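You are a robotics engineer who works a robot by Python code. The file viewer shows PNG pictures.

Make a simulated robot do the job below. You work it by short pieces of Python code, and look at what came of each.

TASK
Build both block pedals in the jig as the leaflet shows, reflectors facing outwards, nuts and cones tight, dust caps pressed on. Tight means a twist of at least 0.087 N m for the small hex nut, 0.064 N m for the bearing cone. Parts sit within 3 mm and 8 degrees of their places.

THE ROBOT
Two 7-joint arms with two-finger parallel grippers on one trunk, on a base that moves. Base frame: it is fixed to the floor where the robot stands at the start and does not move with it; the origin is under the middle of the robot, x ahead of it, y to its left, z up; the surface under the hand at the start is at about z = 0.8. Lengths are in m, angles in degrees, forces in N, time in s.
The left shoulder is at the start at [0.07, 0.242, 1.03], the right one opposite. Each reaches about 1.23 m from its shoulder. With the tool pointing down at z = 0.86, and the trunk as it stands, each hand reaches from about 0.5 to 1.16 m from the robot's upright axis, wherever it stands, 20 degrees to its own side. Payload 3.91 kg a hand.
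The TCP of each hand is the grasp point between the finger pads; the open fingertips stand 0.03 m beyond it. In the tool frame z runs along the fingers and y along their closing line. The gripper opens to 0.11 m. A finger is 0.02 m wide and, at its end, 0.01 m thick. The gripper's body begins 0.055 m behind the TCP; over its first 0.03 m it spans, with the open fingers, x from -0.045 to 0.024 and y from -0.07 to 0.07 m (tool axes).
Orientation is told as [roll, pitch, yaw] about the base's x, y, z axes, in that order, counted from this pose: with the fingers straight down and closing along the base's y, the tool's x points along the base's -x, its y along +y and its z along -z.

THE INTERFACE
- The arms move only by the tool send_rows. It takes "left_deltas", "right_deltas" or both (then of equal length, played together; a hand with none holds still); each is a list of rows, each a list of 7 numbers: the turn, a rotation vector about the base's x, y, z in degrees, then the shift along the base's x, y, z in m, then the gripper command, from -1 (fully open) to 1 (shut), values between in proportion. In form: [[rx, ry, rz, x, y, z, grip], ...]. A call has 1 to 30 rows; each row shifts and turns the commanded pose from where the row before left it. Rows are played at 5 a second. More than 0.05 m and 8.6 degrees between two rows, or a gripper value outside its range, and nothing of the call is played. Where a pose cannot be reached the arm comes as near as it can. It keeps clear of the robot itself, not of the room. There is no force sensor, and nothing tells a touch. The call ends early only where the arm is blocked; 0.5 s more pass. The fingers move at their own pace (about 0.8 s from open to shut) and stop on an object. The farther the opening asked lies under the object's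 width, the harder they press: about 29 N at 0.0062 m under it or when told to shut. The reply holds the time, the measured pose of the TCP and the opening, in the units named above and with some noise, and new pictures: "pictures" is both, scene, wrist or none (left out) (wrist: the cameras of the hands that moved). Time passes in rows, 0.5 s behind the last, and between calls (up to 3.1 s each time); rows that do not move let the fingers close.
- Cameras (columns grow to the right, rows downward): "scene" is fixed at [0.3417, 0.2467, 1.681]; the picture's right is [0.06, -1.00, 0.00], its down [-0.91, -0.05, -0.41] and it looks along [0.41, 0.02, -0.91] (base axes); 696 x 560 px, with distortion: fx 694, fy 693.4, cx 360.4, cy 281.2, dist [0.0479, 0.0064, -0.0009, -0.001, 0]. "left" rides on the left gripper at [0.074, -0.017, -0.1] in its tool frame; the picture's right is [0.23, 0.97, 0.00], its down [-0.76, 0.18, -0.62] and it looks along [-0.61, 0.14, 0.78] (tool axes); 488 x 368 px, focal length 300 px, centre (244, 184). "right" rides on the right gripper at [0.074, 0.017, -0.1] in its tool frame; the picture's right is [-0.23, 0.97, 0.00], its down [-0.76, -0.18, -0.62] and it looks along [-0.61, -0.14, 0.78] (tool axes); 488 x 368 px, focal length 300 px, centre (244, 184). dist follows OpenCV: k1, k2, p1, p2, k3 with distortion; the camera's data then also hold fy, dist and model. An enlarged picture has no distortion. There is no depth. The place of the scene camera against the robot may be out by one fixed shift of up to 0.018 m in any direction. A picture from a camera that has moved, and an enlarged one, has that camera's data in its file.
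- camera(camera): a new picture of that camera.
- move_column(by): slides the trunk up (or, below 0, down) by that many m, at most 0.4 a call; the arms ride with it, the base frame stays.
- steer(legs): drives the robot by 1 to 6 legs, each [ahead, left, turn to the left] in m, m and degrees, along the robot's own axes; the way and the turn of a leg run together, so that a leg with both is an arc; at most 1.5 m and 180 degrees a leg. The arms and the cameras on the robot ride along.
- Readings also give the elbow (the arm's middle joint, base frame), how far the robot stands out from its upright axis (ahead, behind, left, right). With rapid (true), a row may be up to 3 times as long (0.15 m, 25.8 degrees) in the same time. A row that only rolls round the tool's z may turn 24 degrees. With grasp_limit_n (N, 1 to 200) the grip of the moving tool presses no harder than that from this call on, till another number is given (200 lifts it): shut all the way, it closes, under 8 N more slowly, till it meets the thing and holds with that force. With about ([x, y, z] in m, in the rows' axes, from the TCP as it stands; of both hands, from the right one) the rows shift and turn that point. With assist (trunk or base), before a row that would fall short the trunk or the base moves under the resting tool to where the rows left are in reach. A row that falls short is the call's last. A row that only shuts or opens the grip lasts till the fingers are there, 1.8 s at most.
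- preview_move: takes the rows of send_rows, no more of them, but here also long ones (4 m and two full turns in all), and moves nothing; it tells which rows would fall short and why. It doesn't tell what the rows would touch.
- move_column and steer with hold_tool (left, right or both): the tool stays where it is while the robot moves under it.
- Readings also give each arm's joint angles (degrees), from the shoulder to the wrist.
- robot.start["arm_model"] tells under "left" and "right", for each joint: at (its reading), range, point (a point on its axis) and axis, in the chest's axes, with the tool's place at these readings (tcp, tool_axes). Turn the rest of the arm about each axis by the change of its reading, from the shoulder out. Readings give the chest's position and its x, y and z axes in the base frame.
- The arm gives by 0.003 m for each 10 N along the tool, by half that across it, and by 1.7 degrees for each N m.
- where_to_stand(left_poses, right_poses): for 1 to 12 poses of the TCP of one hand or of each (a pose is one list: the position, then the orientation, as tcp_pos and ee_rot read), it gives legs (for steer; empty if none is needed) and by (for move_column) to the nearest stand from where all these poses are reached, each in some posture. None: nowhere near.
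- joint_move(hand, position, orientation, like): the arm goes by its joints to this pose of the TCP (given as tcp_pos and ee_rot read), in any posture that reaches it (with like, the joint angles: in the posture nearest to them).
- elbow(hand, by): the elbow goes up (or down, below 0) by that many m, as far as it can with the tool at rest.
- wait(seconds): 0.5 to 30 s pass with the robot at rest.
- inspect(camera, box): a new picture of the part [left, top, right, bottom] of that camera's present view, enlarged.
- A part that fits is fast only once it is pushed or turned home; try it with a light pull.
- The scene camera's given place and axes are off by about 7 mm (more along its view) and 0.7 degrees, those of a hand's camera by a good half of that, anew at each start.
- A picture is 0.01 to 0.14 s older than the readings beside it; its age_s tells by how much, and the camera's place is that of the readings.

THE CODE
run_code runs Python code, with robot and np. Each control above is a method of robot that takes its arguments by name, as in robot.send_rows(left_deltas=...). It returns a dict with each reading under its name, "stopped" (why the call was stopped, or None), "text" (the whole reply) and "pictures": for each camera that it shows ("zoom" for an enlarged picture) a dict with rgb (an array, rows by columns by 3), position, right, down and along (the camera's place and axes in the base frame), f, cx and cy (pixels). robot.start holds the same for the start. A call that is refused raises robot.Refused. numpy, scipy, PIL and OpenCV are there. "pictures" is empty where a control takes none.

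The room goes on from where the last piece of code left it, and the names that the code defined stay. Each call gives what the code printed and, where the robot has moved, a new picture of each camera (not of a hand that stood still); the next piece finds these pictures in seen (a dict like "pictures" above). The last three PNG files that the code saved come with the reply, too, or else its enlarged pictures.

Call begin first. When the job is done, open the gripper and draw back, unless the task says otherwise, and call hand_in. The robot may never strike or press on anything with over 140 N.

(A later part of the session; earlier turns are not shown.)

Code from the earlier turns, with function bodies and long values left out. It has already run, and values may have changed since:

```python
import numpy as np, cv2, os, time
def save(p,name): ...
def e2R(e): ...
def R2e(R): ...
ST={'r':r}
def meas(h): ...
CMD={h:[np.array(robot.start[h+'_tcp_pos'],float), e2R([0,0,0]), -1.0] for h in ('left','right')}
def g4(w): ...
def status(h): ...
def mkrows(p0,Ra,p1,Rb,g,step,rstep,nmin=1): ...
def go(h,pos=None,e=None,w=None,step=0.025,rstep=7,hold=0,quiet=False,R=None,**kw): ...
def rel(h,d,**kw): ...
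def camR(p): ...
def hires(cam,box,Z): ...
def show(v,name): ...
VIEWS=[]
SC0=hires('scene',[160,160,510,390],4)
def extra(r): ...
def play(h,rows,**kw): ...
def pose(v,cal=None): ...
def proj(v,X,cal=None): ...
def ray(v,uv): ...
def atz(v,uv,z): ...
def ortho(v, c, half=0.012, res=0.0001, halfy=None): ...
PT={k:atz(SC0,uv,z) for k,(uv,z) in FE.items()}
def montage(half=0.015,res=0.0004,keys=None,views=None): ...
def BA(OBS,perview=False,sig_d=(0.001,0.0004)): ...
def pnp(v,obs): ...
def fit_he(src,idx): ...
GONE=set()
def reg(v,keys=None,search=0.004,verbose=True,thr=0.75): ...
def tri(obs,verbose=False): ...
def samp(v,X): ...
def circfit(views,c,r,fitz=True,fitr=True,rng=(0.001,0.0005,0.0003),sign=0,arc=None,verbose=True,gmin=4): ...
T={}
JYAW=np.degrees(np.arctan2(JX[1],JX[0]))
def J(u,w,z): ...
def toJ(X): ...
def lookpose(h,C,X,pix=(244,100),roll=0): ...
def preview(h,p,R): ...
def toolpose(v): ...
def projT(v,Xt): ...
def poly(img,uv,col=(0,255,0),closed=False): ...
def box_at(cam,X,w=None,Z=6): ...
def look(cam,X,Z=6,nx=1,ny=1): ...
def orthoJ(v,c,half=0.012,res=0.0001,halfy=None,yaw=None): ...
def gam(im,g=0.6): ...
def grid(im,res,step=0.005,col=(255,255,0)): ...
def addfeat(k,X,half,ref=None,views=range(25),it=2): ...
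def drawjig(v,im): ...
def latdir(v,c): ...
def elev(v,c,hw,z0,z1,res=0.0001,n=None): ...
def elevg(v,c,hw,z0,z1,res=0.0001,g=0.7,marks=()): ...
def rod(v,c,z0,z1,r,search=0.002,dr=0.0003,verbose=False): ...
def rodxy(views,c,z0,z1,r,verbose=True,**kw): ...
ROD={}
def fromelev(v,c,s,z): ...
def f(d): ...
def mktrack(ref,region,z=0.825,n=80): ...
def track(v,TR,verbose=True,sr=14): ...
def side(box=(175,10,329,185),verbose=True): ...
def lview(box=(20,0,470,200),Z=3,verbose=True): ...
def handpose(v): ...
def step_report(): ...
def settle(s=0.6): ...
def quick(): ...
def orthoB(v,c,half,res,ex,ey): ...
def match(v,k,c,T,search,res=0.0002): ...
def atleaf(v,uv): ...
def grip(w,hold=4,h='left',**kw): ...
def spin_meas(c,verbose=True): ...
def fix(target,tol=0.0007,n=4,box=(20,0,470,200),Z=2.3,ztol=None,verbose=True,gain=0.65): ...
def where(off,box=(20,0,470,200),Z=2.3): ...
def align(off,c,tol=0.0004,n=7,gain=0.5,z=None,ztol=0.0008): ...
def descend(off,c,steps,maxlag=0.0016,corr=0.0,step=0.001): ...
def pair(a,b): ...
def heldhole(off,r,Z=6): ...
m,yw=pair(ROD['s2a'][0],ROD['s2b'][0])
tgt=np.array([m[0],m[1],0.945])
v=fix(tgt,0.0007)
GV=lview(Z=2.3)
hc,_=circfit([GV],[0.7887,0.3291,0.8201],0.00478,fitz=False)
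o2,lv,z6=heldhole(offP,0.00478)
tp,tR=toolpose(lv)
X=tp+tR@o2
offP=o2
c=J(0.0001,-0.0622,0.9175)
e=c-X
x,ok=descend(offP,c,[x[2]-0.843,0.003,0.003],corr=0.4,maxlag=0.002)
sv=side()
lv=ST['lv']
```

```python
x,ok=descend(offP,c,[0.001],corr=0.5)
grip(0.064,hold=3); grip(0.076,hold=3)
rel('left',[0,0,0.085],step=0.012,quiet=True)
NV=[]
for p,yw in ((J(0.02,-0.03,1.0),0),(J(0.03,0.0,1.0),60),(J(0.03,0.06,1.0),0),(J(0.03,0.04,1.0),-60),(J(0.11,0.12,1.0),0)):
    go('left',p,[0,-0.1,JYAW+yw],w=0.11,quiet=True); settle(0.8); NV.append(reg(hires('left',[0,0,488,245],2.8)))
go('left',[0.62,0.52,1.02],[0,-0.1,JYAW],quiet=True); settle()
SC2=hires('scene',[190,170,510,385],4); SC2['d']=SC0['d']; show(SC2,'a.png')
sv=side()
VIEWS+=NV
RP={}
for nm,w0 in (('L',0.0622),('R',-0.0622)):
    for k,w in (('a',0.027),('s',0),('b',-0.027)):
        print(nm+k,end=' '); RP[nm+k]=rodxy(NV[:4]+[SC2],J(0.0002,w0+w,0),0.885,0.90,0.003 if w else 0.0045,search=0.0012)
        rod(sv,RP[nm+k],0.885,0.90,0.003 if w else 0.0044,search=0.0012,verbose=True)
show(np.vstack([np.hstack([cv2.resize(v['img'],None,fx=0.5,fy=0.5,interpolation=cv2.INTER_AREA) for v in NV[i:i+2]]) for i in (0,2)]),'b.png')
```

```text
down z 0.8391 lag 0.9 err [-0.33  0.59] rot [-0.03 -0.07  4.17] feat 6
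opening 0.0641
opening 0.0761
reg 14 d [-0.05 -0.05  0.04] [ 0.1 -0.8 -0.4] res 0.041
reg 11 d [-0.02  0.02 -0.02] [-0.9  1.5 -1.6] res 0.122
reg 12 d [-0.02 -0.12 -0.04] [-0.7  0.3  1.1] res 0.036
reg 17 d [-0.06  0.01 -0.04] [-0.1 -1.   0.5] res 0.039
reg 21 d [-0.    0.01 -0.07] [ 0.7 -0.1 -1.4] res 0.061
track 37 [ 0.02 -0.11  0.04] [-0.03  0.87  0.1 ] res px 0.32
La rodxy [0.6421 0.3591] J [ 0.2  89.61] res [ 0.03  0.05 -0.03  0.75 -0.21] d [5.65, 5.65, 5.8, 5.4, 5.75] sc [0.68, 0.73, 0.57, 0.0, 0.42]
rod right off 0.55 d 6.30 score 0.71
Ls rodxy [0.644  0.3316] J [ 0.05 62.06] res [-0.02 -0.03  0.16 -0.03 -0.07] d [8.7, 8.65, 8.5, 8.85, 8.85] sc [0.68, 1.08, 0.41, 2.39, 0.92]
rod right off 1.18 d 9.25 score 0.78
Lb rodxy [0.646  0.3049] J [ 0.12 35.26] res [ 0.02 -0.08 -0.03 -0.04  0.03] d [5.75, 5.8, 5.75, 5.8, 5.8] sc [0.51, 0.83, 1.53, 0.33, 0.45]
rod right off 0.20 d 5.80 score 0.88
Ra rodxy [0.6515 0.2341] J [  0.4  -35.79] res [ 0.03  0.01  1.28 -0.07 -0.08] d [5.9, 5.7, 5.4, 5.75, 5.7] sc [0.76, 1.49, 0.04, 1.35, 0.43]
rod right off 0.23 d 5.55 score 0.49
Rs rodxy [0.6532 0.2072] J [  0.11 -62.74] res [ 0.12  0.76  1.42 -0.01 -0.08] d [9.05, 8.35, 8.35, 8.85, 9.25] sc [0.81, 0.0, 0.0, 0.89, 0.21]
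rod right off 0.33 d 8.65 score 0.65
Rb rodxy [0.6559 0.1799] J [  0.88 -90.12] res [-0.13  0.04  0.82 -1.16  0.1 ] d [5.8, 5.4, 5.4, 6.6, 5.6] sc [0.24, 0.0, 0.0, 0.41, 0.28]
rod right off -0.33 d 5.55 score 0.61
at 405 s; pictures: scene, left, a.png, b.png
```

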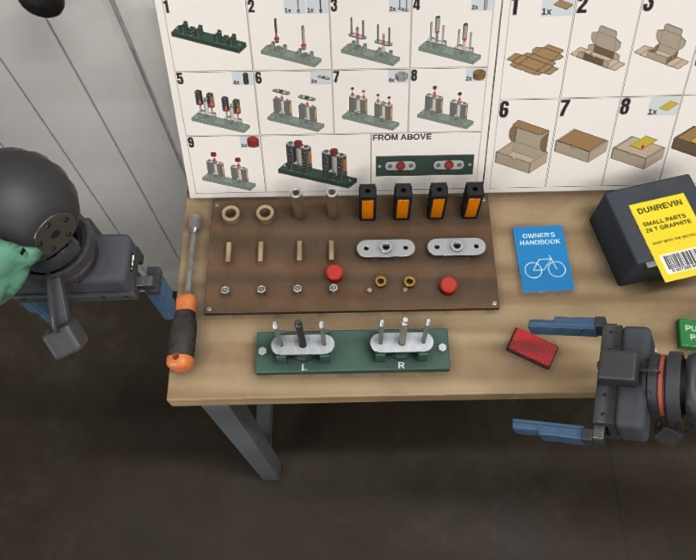

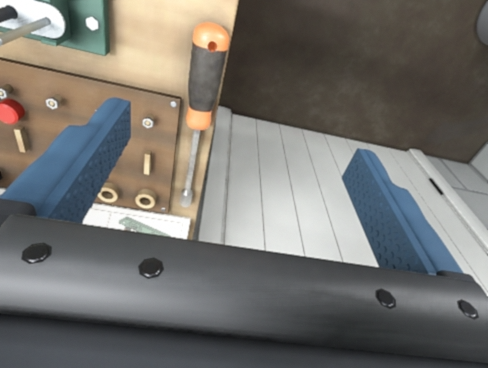

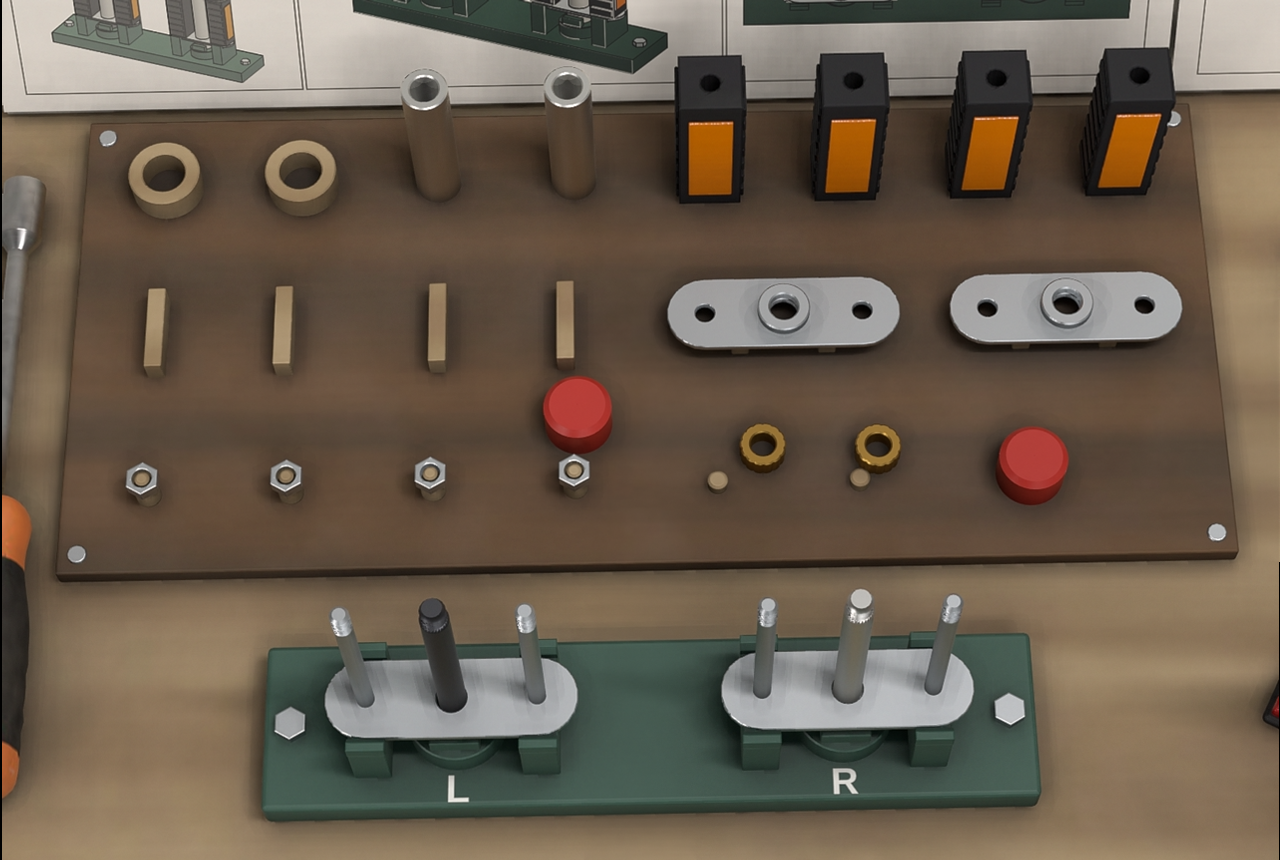

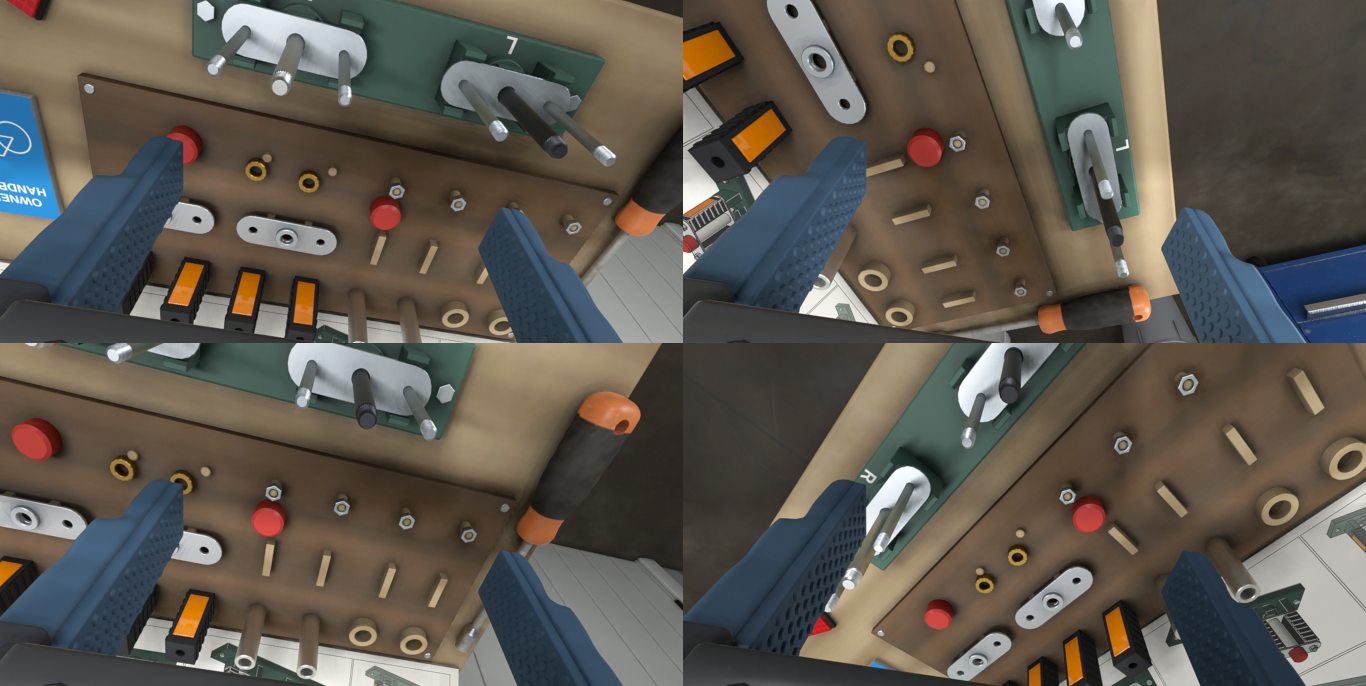

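```python
for k,uv,z,h in (('cupL',(165,173),0.8185,0.0135),('cupR',(301,170),0.8185,0.0135),('ra1',(157,293),0.818,0.005),('ra2',(284,290),0.818,0.005),('ra3',(438,287),0.818,0.005),('ra4',(565,285),0.818,0.005)):
    addfeat(k,atz(SC2,uv,z),h,ref=SC2,views=range(25,30))
for k in ('ra1','ra2','ra3','ra4'):
    if abs(PT[k][2]-0.818)>0.001: del PT[k]
for k in ('sl1','sl2'):
    T[k],_=circfit([10,20,23,24,28,29,SC2] if k=='sl1' else [10,21,24,29,SC2],T[k],0.008,rng=(0.0008,0.0004)); circfit([10,20,23,24,29,SC2],T[k],0.005,rng=(0.0008,0.0004),fitz=False)
def pick(xy,ztip,yaw,wopen,wnear,zhov,tol=0.0007,pitch=-0.1,safe=1.0,close=True,force=200):
    """ztip: height of the fingertips at the grasp"""
    if CMD['left'][0][2]<safe-0.002: go('left',np.r_[CMD['left'][0][:2],safe],step=0.015,quiet=True)
    go('left',[xy[0],xy[1],safe],[0,pitch,yaw],w=wopen,quiet=True)
    tgt=np.array([xy[0],xy[1],zhov+0.03]); go('left',tgt+[0,0,0.003],step=0.012,quiet=True); v=fix(tgt,0.0015,ztol=0.003)
    dz=ztip+0.03-toolpose(v)[0][2]
    rel('left',[0,0,dz+0.0015],step=0.006,quiet=True); tgt[2]=ztip+0.03; v=fix(tgt,tol,n=6,gain=0.55); show(v,'a.png')
    assert np.linalg.norm((toolpose(v)[0]-tgt)[:2])<tol+0.0006
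    if close: return closeon(wnear,force)
    return v
def closeon(wnear,force=200):
    grip(wnear); grip(max(0,wnear-0.02),hold=5,grasp_limit_n=7); grip(max(0,wnear-0.02),hold=3,grasp_limit_n=force)
    settle(); v=lview(Z=2.3); print('grasp tcp',toolpose(v)[0],R2e(toolpose(v)[1])); return v
GV=pick(T['sl1'],0.842,JYAW,0.034,0.021,0.885); tp,tR=toolpose(GV); offS=tR.T@(np.r_[T['sl1'][:2],0.8063]-tp); print(offS*1000)
rel('left',[0,0,0.015],step=0.004,quiet=True); rel('left',[0,0,0.13],step=0.02,quiet=True)
c=np.r_[RP['Ls'][:2],0.9175]
go('left',[c[0],c[1],1.015],[0,-0.1,JYAW-50],step=0.02)
rel('left',[0,0,-0.017],step=0.006); settle()
lv=lview(); sv=side((175,30,329,205)); tp,tR=toolpose(lv); X=tp+tR@offS; print(X)
show(np.hstack([elevg(sv,c,0.03,0.89,0.98,0.00012),elevg(lv,c,0.03,0.89,0.98,0.00012)]),'b.png')
```

```text
cupL [0.2045 0.1675 0.8188] 4 6e-05
cupR [0.2045 0.1196 0.8189] 6 7e-05
ra1 [0.1575 0.1679 0.8175] 5 3e-05
ra2 [0.1577 0.1239 0.8175] 6 3e-05
ra3 [0.1577 0.0707 0.8175] 6 4e-05
ra4 [0.1573 0.0267 0.8177] 5 0.00031
circ [0.8475 0.3563 0.8706] d=16.21 n 464 med 0.137 inl 0.44
circ [0.8474 0.3563 0.8706] d=9.92 n 413 med 0.139 inl 0.45
circ [0.8507 0.3083 0.8709] d=16.05 n 289 med 0.141 inl 0.44
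circ [0.8507 0.3083 0.8709] d=9.99 n 233 med 0.113 inl 0.51
  fix err mm [-2.8   0.53  5.34] feat 11 rot [-0.12 -0.11  4.39]
  fix err mm [0.16 0.38 1.78] feat 11 rot [-0.08 -0.14  4.41]
  fix err mm [-1.35  1.38 -1.34] feat 6 rot [-0.14 -0.11  4.41]
  fix err mm [-1.47  0.88 -0.32] feat 6 rot [-0.06 -0.08  4.44]
  fix err mm [-0.51  0.28 -0.63] feat 6 rot [-0.16 -0.11  4.42]
opening 0.0206
opening 0.0157
opening 0.0153
reg 6 d [-0.06 -0.   -0.04] [ 0.9  0.2 -0.9] res 0.045
grasp tcp [0.848  0.3565 0.8723] [-0.0582 -0.2811  4.3734]
[ 0.8114 -0.1348 65.9978]
left t=427.1 pos=[0.6447 0.3302 1.0081] rot=[0.0, -0.3, -45.9] open=0.0153 err(mm)=[ 0.7 -1.4 -6.9] rerr=[-0.1 -0.1 -0.1] q=[-41.3, 121.3, 50.9, 118.5, 112.2, -82.9, 4.3]
left t=428.2 pos=[0.6457 0.3313 0.99  ] rot=[-0.1, -0.3, -45.8] open=0.0153 err(mm)=[ 1.7 -0.3 -8. ] rerr=[-0.2 -0.1  0. ] q=[-42.3, 121.3, 49.9, 119.1, 111.0, -81.2, 4.7]
reg 13 d [-0.03 -0.06 -0.04] [ 0.1 -0.2  0.5] res 0.05
track 30 [ 0.03 -0.03  0.  ] [0.08 0.51 0.2 ] res px 0.36
[0.6457 0.3299 0.9235]
at 429 s; pictures: scene, left, a.png, b.png
```

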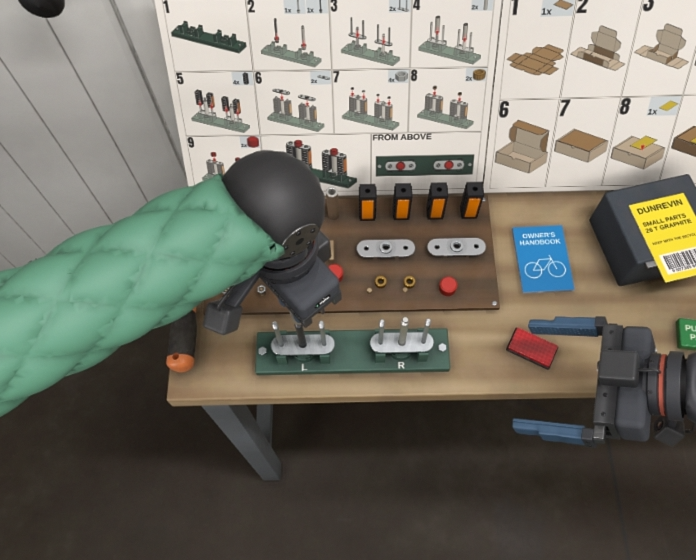

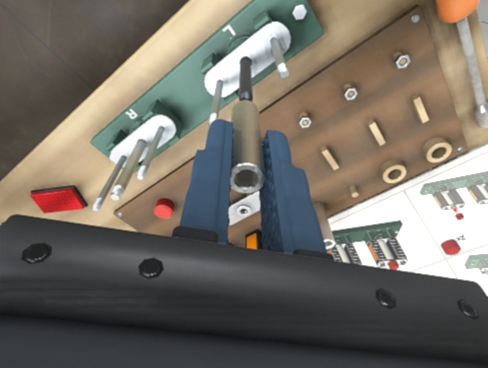

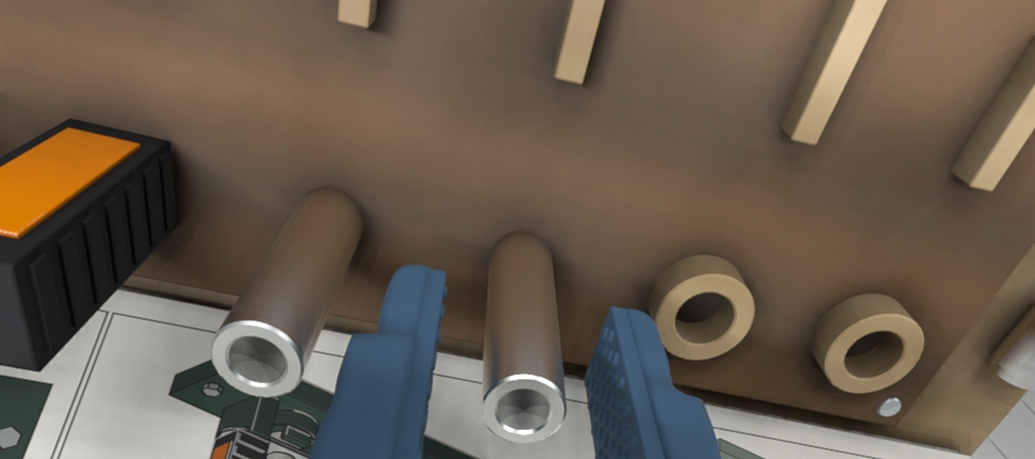

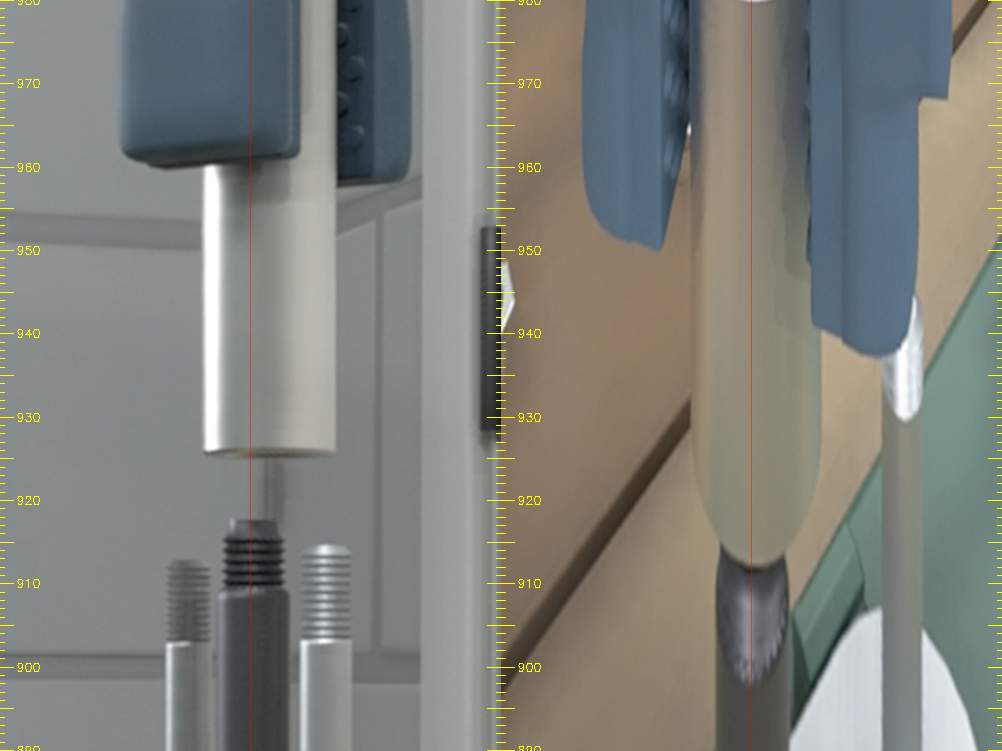

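```python
def sync(h='left'):
    settle(0.5); p,R=meas(h); d=p-CMD[h][0]; CMD[h][0]=p.copy()
    if np.linalg.norm(d)>0.003: print('sync',(d*1000).round(1))
sync()
offS[2]=0.0638; c=np.r_[RP['Ls'][:2]+[0.0002,0],0.9175]; X=tp+tR@offS
e=c-X; rel('left',[e[0]*0.8,e[1]*0.8,0.921-X[2]],step=0.002,quiet=True)
x,ok=align(offS,c,0.0007); assert ok
x,ok=descend(offS,c,[x[2]-0.917,0.0025,0.0025],corr=0.4); assert ok
x,ok=align(offS,c,0.0005,n=4,gain=0.4)
x,ok=descend(offS,c,[0.002,0.002,0.003,0.004],corr=0.3,maxlag=0.002); assert ok
x,ok=descend(offS,c,[0.014,0.014,0.014,0.012],corr=0.4,step=0.002,maxlag=0.0025); assert ok
x,ok=descend(offS,c,[x[2]-0.842,0.002,0.002],corr=0.4,maxlag=0.002)
sv=side(); lv=ST['lv']
show(np.hstack([elevg(sv,c,0.03,0.825,0.925,0.00012),elevg(lv,c,0.03,0.825,0.925,0.00012)]),'b.png')
```

```text
sync [ 1.9 -0.3 -8. ]
  align err [-1.12  0.89  0.  ] z 0.9211 rot [ -0.06  -0.33 -45.77] feat 13
  align err [-0.43  0.24  0.  ] z 0.9205 rot [ -0.06  -0.25 -45.76] feat 13
  down z 0.9181 lag 1.0 err [-0.13  0.81] rot [ -0.06  -0.27 -45.77] feat 13
  down z 0.9155 lag 1.0 err [0.55 0.13] rot [ -0.06  -0.25 -45.76] feat 13
  down z 0.9124 lag 0.3 err [0.18 0.51] rot [ -0.08  -0.27 -45.76] feat 12
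  align err [0.22 0.51 0.  ] z 0.9125 rot [ -0.07  -0.27 -45.77] feat 12
  align err [ 0.13 -0.34  0.  ] z 0.9126 rot [ -0.05  -0.29 -45.75] feat 13
  down z 0.9103 lag -0.2 err [-0.09 -0.12] rot [ -0.06  -0.32 -45.77] feat 12
  down z 0.9096 lag 1.0 err [-0.3   0.07] rot [ -0.07  -0.26 -45.77] feat 12
  down z 0.9063 lag 0.7 err [ 0.41 -0.31] rot [ -0.08  -0.32 -45.78] feat 12
  down z 0.9011 lag -0.4 err [-0.11  0.29] rot [ -0.06  -0.32 -45.78] feat 12
  down z 0.8867 lag -0.4 err [-0.22 -0.41] rot [ -0.08  -0.23 -45.75] feat 11
  down z 0.8726 lag -0.5 err [-0.82  0.02] rot [ -0.08  -0.3  -45.77] feat 9
  down z 0.8579 lag -1.2 err [-0.16 -1.08] rot [ -0.09  -0.31 -45.75] feat 9
  down z 0.8455 lag -1.6 err [-0.06 -0.03] rot [ -0.1   -0.25 -45.76] feat 6
  down z 0.8424 lag 0.4 err [-0.48  0.15] rot [ -0.1   -0.25 -45.77] feat 6
  down z 0.8406 lag 0.6 err [-0.51  0.36] rot [ -0.09  -0.25 -45.77] feat 6
  down z 0.8395 lag 1.5 err [0.1  0.67] rot [ -0.02  -0.24 -45.78] feat 6
track 37 [ 0.04 -0.03  0.  ] [0.12 0.59 0.08] res px 0.32
at 458 s; pictures: scene, left, b.png
```

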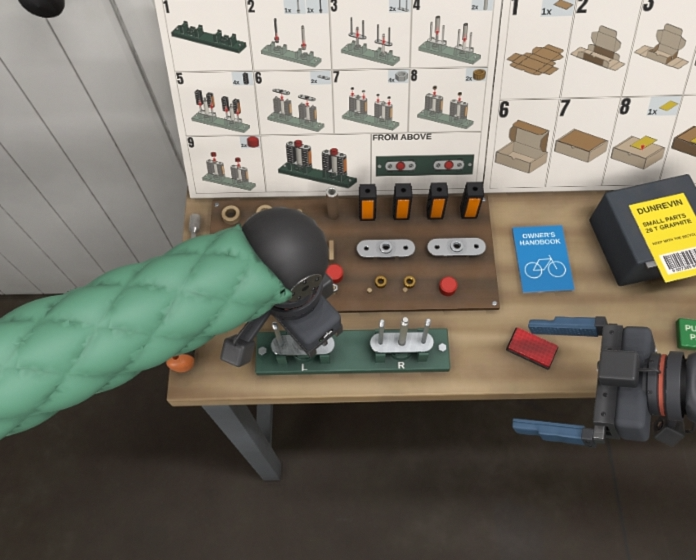

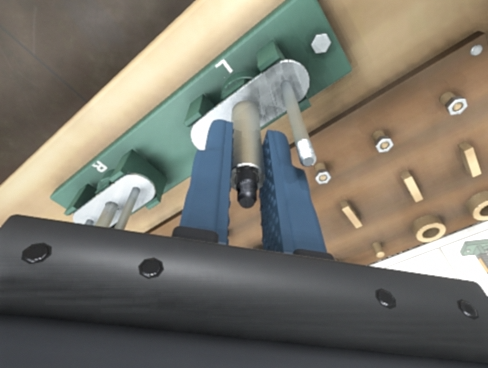

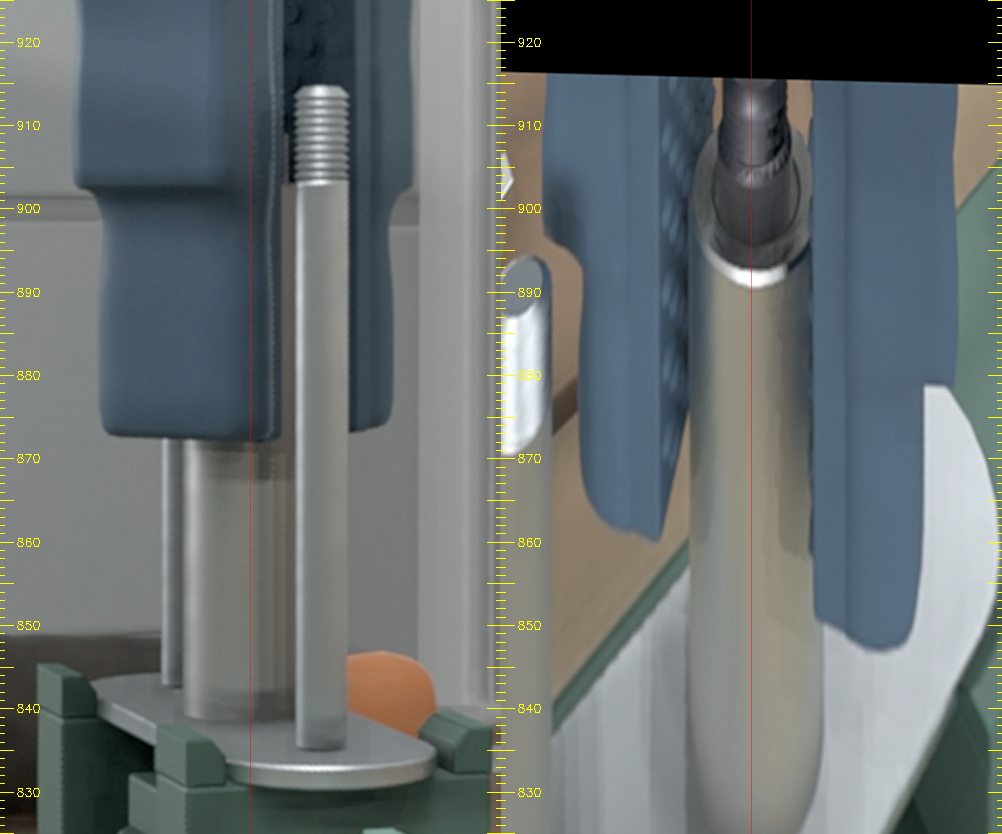

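```python
grip(0.020,hold=3); grip(0.030,hold=3)
rel('left',[0,0,0.07],step=0.01,quiet=True); sync()
GV=pick(T['sl2'],0.842,JYAW,0.034,0.021,0.885); tp,tR=toolpose(GV); offS=tR.T@(np.r_[T['sl2'][:2],0.8083]-tp); print(offS*1000)
rel('left',[0,0,0.015],step=0.004,quiet=True); rel('left',[0,0,0.13],step=0.02,quiet=True); sync()
c=np.r_[RP['Rs'][:2],0.9175]
go('left',[c[0],c[1],1.015],[0,-0.1,JYAW-50],step=0.02); sync()
go('left',[c[0],c[1],0.991],step=0.006); settle()
lv=lview(); sv=side((175,30,329,205)); tp,tR=toolpose(lv); X=tp+tR@offS; print(X,c)
def diffrod(v,c,X,rt,zt,rp,zp):
    """offset of the held part from the target rod, seen vs predicted"""
    a=rod(v,c,*zt,rt,search=0.0025); b=rod(v,X,*zp,rp,search=0.0025); n=a[0]
    s1=a[1]-n@np.r_[c[:2],0]; s2=b[1]-b[0]@np.r_[X[:2],0]
    print(v['cam'],'target off %.2f (d %.1f) part off %.2f (d %.1f)'%(s1*1000,a[2]*2000,s2*1000,b[2]*2000),'n',n[:2].round(2)); return n,s1-s2
for v in (sv,lv): diffrod(v,c,X,0.0044,(0.895,0.905) if v is sv else (0.88,0.895),0.008,(X[2]+0.003,X[2]+0.012))
show(np.hstack([elevg(sv,c,0.03,0.89,0.98,0.00012),elevg(lv,c,0.03,0.89,0.98,0.00012)]),'b.png')
```

```text
opening 0.0202
opening 0.0301
sync [ 0.9 -2.  -3. ]
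  fix err mm [-1.8   0.73 -5.  ] feat 12 rot [ 0.04 -0.08  4.42]
  fix err mm [-0.87 -0.61 -2.28] feat 12 rot [ 0.01 -0.03  4.42]
  fix err mm [0.25 0.33 0.41] feat 4 rot [ 0.04 -0.02  4.42]
opening 0.0213
opening 0.0156
opening 0.0152
reg 5 d [-0.08 -0.   -0.1 ] [1.  0.1 0.6] res 0.102
grasp tcp [0.8498 0.3081 0.8723] [-0.1285 -0.0769  4.3361]
[-0.8012  0.265  63.9537]
sync [-2.1  2.5 -0.6]
left t=485.7 pos=[0.6533 0.2007 1.0172] rot=[-0.1, 0.1, -45.5] open=0.0152 err(mm)=[ 0.1 -6.5  2.2] rerr=[0.1 0.2 0.3] q=[-45.0, 134.1, 55.8, 117.8, 116.7, -77.8, 14.3]
sync [ 0.  -6.5  2.2]
left t=487.6 pos=[0.6534 0.21   0.9907] rot=[-0.1, 0.1, -45.5] open=0.0152 err(mm)=[ 0.2  2.8 -0.3] rerr=[0.1 0.2 0.3] q=[-46.6, 133.1, 55.1, 118.8, 114.4, -76.5, 14.6]
reg 11 d [ 0.04 -0.1  -0.02] [ 0.5 -0.3 -0.1] res 0.04
track 27 [ 0.05 -0.01 -0.01] [-0.06 -0.28  0.34] res px 0.3
[0.6546 0.2094 0.9273] [0.6532 0.2072 0.9175]
right target off 0.43 (d 8.7) part off 1.72 (d 15.6) n [ 0.94 -0.35]
left target off -0.13 (d 8.9) part off -0.20 (d 15.4) n [-0.55 -0.84]
at 488 s; pictures: scene, left, a.png, b.png
```

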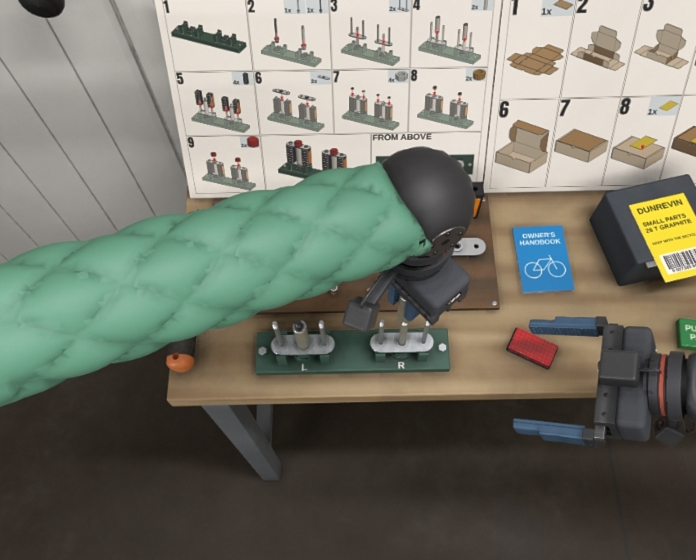

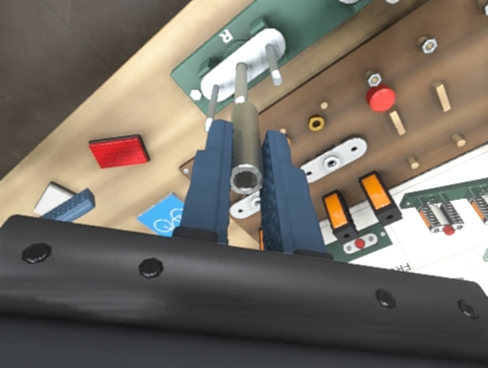

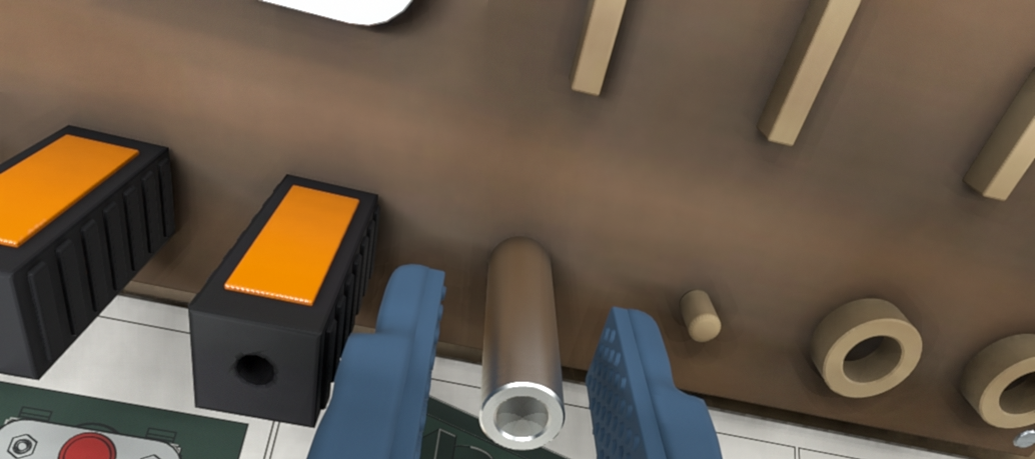

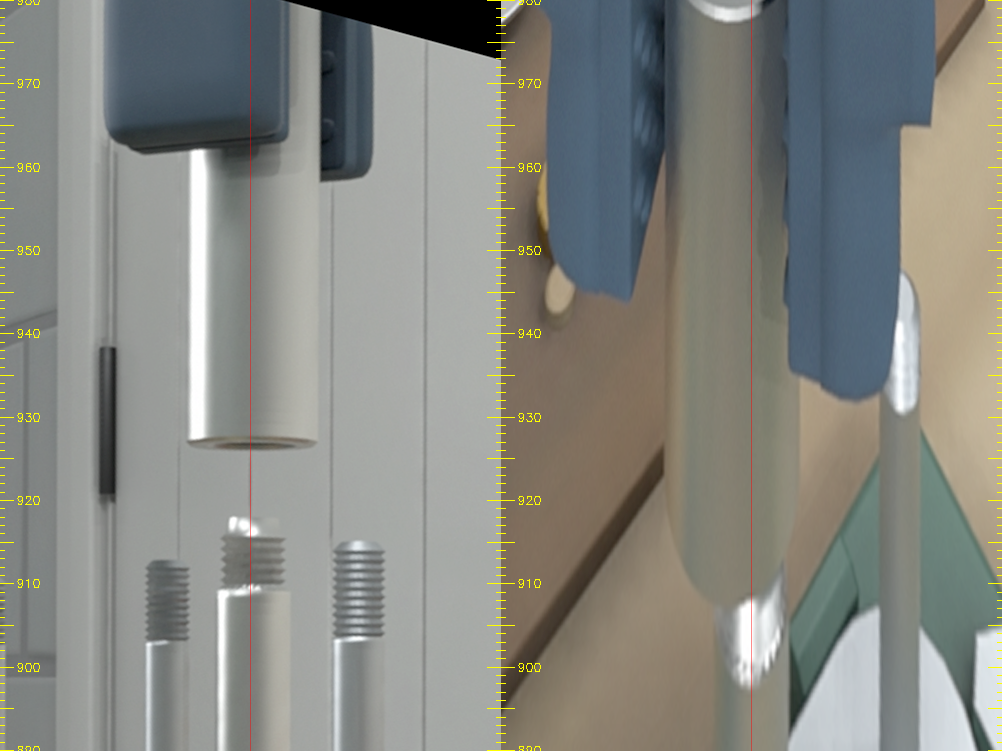

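```python
offS=np.array([0.0,-0.0001,0.0642]); X=tp+tR@offS
e=c-X; rel('left',[e[0]*0.6,e[1]*0.6,0.9215-X[2]],step=0.002,quiet=True)
x,ok=align(offS,c,0.0007); assert ok
x,ok=descend(offS,c,[x[2]-0.917,0.0025,0.0025],corr=0.4); assert ok
x,ok=align(offS,c,0.0005,n=4,gain=0.4)
x,ok=descend(offS,c,[0.002,0.002,0.003,0.004],corr=0.3,maxlag=0.002); assert ok
x,ok=descend(offS,c,[0.014,0.014,0.014,0.012],corr=0.4,step=0.002,maxlag=0.0025); assert ok
x,ok=descend(offS,c,[x[2]-0.842,0.002,0.002],corr=0.4,maxlag=0.002)
sv=side(); lv=ST['lv']
show(np.hstack([elevg(sv,c,0.03,0.825,0.925,0.00012),elevg(lv,c,0.03,0.825,0.925,0.00012)]),'b.png')
```

```text
align err [-1.04 -0.73  0.  ] z 0.9209 rot [  0.07   0.04 -45.47] feat 12
  align err [-1.06 -0.73  0.  ] z 0.9209 rot [  0.07   0.03 -45.47] feat 12
  align err [-1.06 -0.74  0.  ] z 0.9209 rot [  0.07   0.03 -45.47] feat 12
  align err [-0.32 -0.29  0.  ] z 0.9209 rot [  0.07   0.06 -45.47] feat 12
  down z 0.9170 lag 0.0 err [0.16 0.85] rot [  0.04   0.09 -45.47] feat 12
  down z 0.9145 lag -0.1 err [-0.06  0.  ] rot [  0.05   0.04 -45.47] feat 11
  down z 0.9123 lag 0.2 err [ 0.68 -0.51] rot [  0.07   0.07 -45.46] feat 11
  align err [ 0.69 -0.5   0.  ] z 0.9123 rot [  0.07   0.07 -45.46] feat 11
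  align err [-0.38  0.09  0.  ] z 0.9117 rot [  0.08   0.03 -45.46] feat 11
  down z 0.9101 lag 0.5 err [-0.5  -0.25] rot [  0.06   0.01 -45.47] feat 11
  down z 0.9084 lag 0.7 err [-0.19 -0.26] rot [  0.06   0.06 -45.47] feat 11
  down z 0.9049 lag 0.2 err [-0.39 -0.47] rot [  0.05   0.06 -45.47] feat 11
  down z 0.9004 lag -0.3 err [ 0.11 -0.61] rot [  0.1    0.05 -45.46] feat 11
  down z 0.8869 lag 0.5 err [-0.38 -1.01] rot [  0.03   0.06 -45.46] feat 9
  down z 0.8723 lag -0.1 err [-0.51  0.27] rot [  0.15   0.02 -45.44] feat 7
  down z 0.8577 lag -0.8 err [0.03 0.37] rot [  0.08   0.02 -45.44] feat 6
  down z 0.8464 lag 0.0 err [0.24 0.4 ] rot [  0.13   0.07 -45.45] feat 5
  down z 0.8420 lag -0.1 err [-0.33  0.54] rot [  0.16   0.3  -45.46] feat 5
  down z 0.8399 lag -0.1 err [-0.34  0.48] rot [  0.13   0.17 -45.44] feat 5
  down z 0.8395 lag 1.5 err [-0.21  0.31] rot [  0.11   0.13 -45.45] feat 5
track 33 [ 0.06  0.   -0.01] [-0.07 -0.24  0.23] res px 0.39
at 520 s; pictures: scene, left, b.png
```

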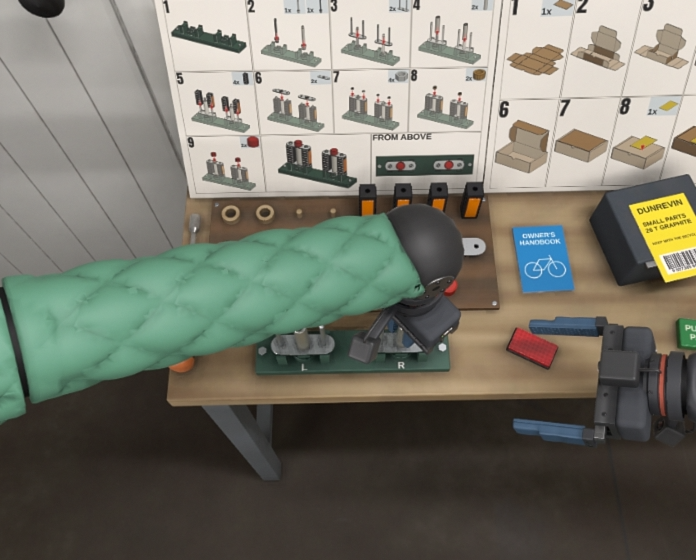

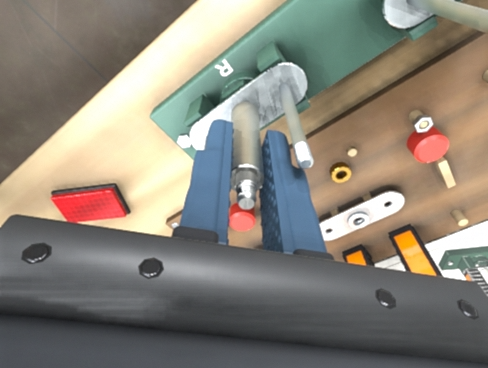

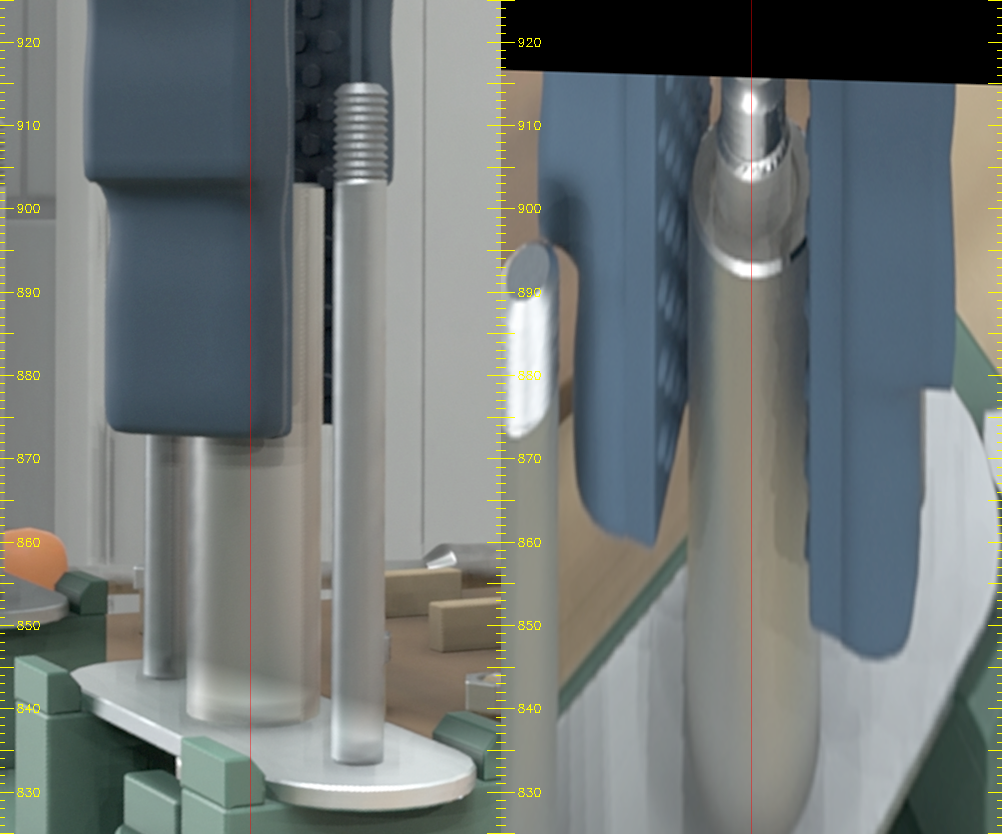

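```python
grip(0.020,hold=3); grip(0.030,hold=3)
rel('left',[0,0,0.095],step=0.01,quiet=True); sync()
BV=[]
for p,yw in (([0.86,0.235,0.99],0),([0.865,0.15,0.99],0),([0.86,0.2,1.0],-50)):
    go('left',p,[0,-0.1,JYAW+yw],w=0.11,quiet=True); settle(0.8); BV.append(reg(hires('left',[0,0,488,245],2.8)))
go('left',[0.86,0.235,0.99],[0,-0.1,JYAW],quiet=True)
VIEWS+=BV
for k in ('b1','b2','b3','b4'):
    T[k],_=circfit([10,22]+BV,T[k],0.0034,rng=(0.001,0.0005,0.0003),gmin=1); print(toJ(T[k]))
show(np.vstack([np.hstack([grid(gam(orthoJ(v,T[k],0.02,0.0001),0.5),0.0001) for k,v in zip(('b1','b2','b3','b4'),vv)]) for vv in ((BV[0],BV[0],BV[1],BV[1]),(SC2,)*4)]),'a.png')
show(gam(BV[2]['img']),'b.png')
```

```text
opening 0.0202
opening 0.0303
sync [ 3.5  4.6 -1. ]
reg 21 d [-0.07  0.05 -0.07] [-0.7  0.   0.4] res 0.068
TEXT: ['left hand out of reach, approached as far as the arm can: row 4 (row 4: joint 1, 2 at its end (1 is at the shoulder); short by 0.012 m and 0.0 degrees)']
STOPPED None
left t=531.2 pos=[0.8636 0.1596 0.9889] rot=[0.0, -0.1, 4.4] open=0.1101 err(mm)=[-1.4  9.6 -1.1] rerr=[-0.   0.   0.2] q=[-65.8, 145.9, 70.2, 88.0, 109.7, -84.8, 53.9]
Traceback (most recent call last):
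  File "code44", line 6, in <module>
    go('left',p,[0,-0.1,JYAW+yw],w=0.11,quiet=True); settle(0.8); BV.append(reg(hires('left',[0,0,488,245],2.8)))
    ~~^^^^^^^^^^^^^^^^^^^^^^^^^^^^^^^^^^^^^^^^^^^^^
  File "code6", line 32, in go
    r=play(h,rows,**kw)
  File "code10", line 15, in play
    raise RuntimeError('stopped')
RuntimeError: stopped
at 531 s; pictures: scene, left, 2124_zoom.png, 2125_zoom.png, 2126_zoom.png
```

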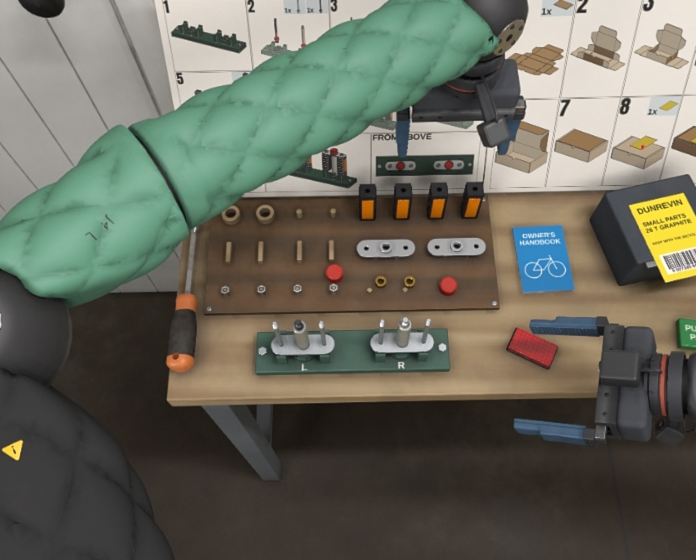

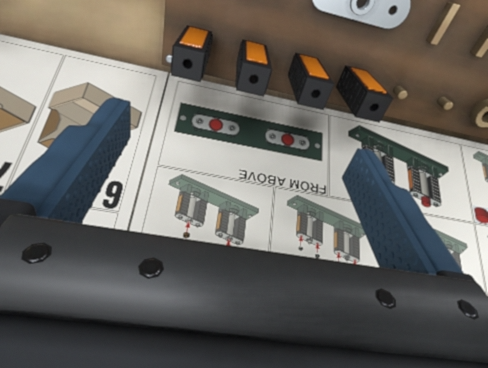

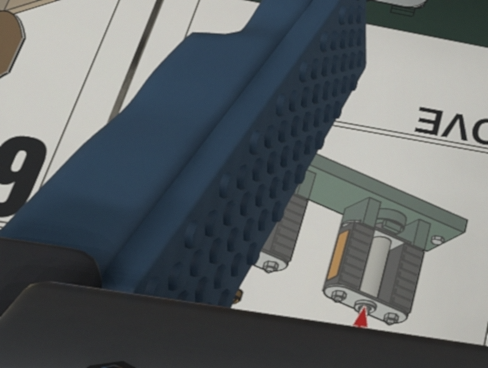

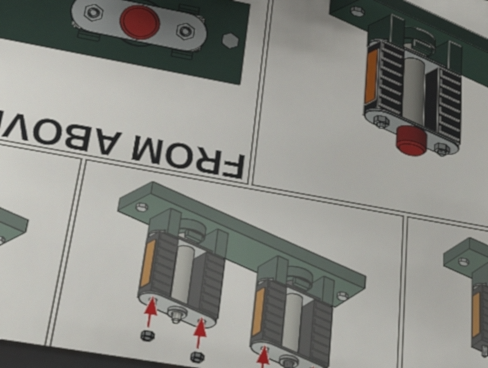

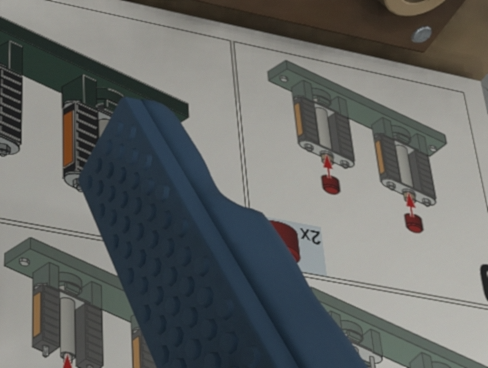

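```python
settle(0.8); BV.append(reg(hires('left',[0,0,488,245],2.8))); VIEWS+=BV
for k in ('b1','b2','b3','b4'):
    T[k],_=circfit([10,22]+BV,T[k],0.0034,rng=(0.001,0.0005,0.0003),gmin=1); print(toJ(T[k]))
show(np.vstack([np.hstack([grid(gam(orthoJ(v,T[k],0.02,0.0001),0.5),0.0001) for k,v in zip(('b1','b2','b3','b4'),vv)]) for vv in ((BV[0],BV[0],BV[1],BV[1]),(SC2,)*4)]),'a.png')
sync(); go('left',[0.75,0.30,1.05],[0,0,JYAW],quiet=True); go('left',[0.52,0.52,1.18],[0,0,0])
print(ST['r']['text'])
```

```text
reg 14 d [-0.1   0.01 -0.1 ] [0.7 0.5 1. ] res 0.061
circ [0.8541 0.2605 0.8717] d=6.55 n 285 med 0.091 inl 0.63
[ 0.2044 -0.0243  0.8717]
circ [0.8575 0.2125 0.8717] d=6.60 n 284 med 0.085 inl 0.67
[ 0.2043 -0.0723  0.8717]
circ [0.8609 0.1646 0.8717] d=6.61 n 281 med 0.07 inl 0.71
[ 0.2042 -0.1204  0.8717]
circ [0.8644 0.1166 0.8718] d=6.60 n 283 med 0.086 inl 0.69
[ 0.2041 -0.1685  0.8718]
left t=538.4 pos=[0.5207 0.5218 1.1822] rot=[-0.1, -0.3, 0.0] open=0.1101 err(mm)=[0.7 1.8 2.2] rerr=[-0.1 -0.3 -0. ] q=[-28.5, 100.3, 63.6, 114.9, 114.7, -115.8, 38.5]
time: 538.4
left_tcp_pos: [0.5207, 0.5218, 1.1822]
left_ee_rot: [-0.1, -0.3, 0.0]
left_opening: 0.1101
left_joint angles: [-28.5, 100.3, 63.6, 114.9, 114.7, -115.8, 38.5]
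left_elbow: [0.1458, 0.7677, 1.1431]
right_tcp_pos: [0.593, 0.0469, 0.9211]
right_ee_rot: [5.4, -63.5, 73.6]
right_opening: 0.1102
right_joint angles: [81.4, 47.2, -83.7, 130.9, -101.3, 30.2, -170.1]
right_elbow: [0.4629, -0.6136, 0.9792]
left joints allow a turn about the tool's z of: [210.0, -130.0]
trunk travel left (down, up): [-0.479, 0.461]
robot x, y, heading: [-0.0011, 0.0001, 0.1]
stands out: [0.663, 0.27, 0.858, 0.694]
chest position: [0.0059, 0.0028, 1.0352]
chest axes: [[1.0, -0.0002, -0.0068], [0.0002, 1.0, -0.0025], [0.0068, 0.0025, 1.0]]
at 538 s; pictures: scene, left, a.png
```

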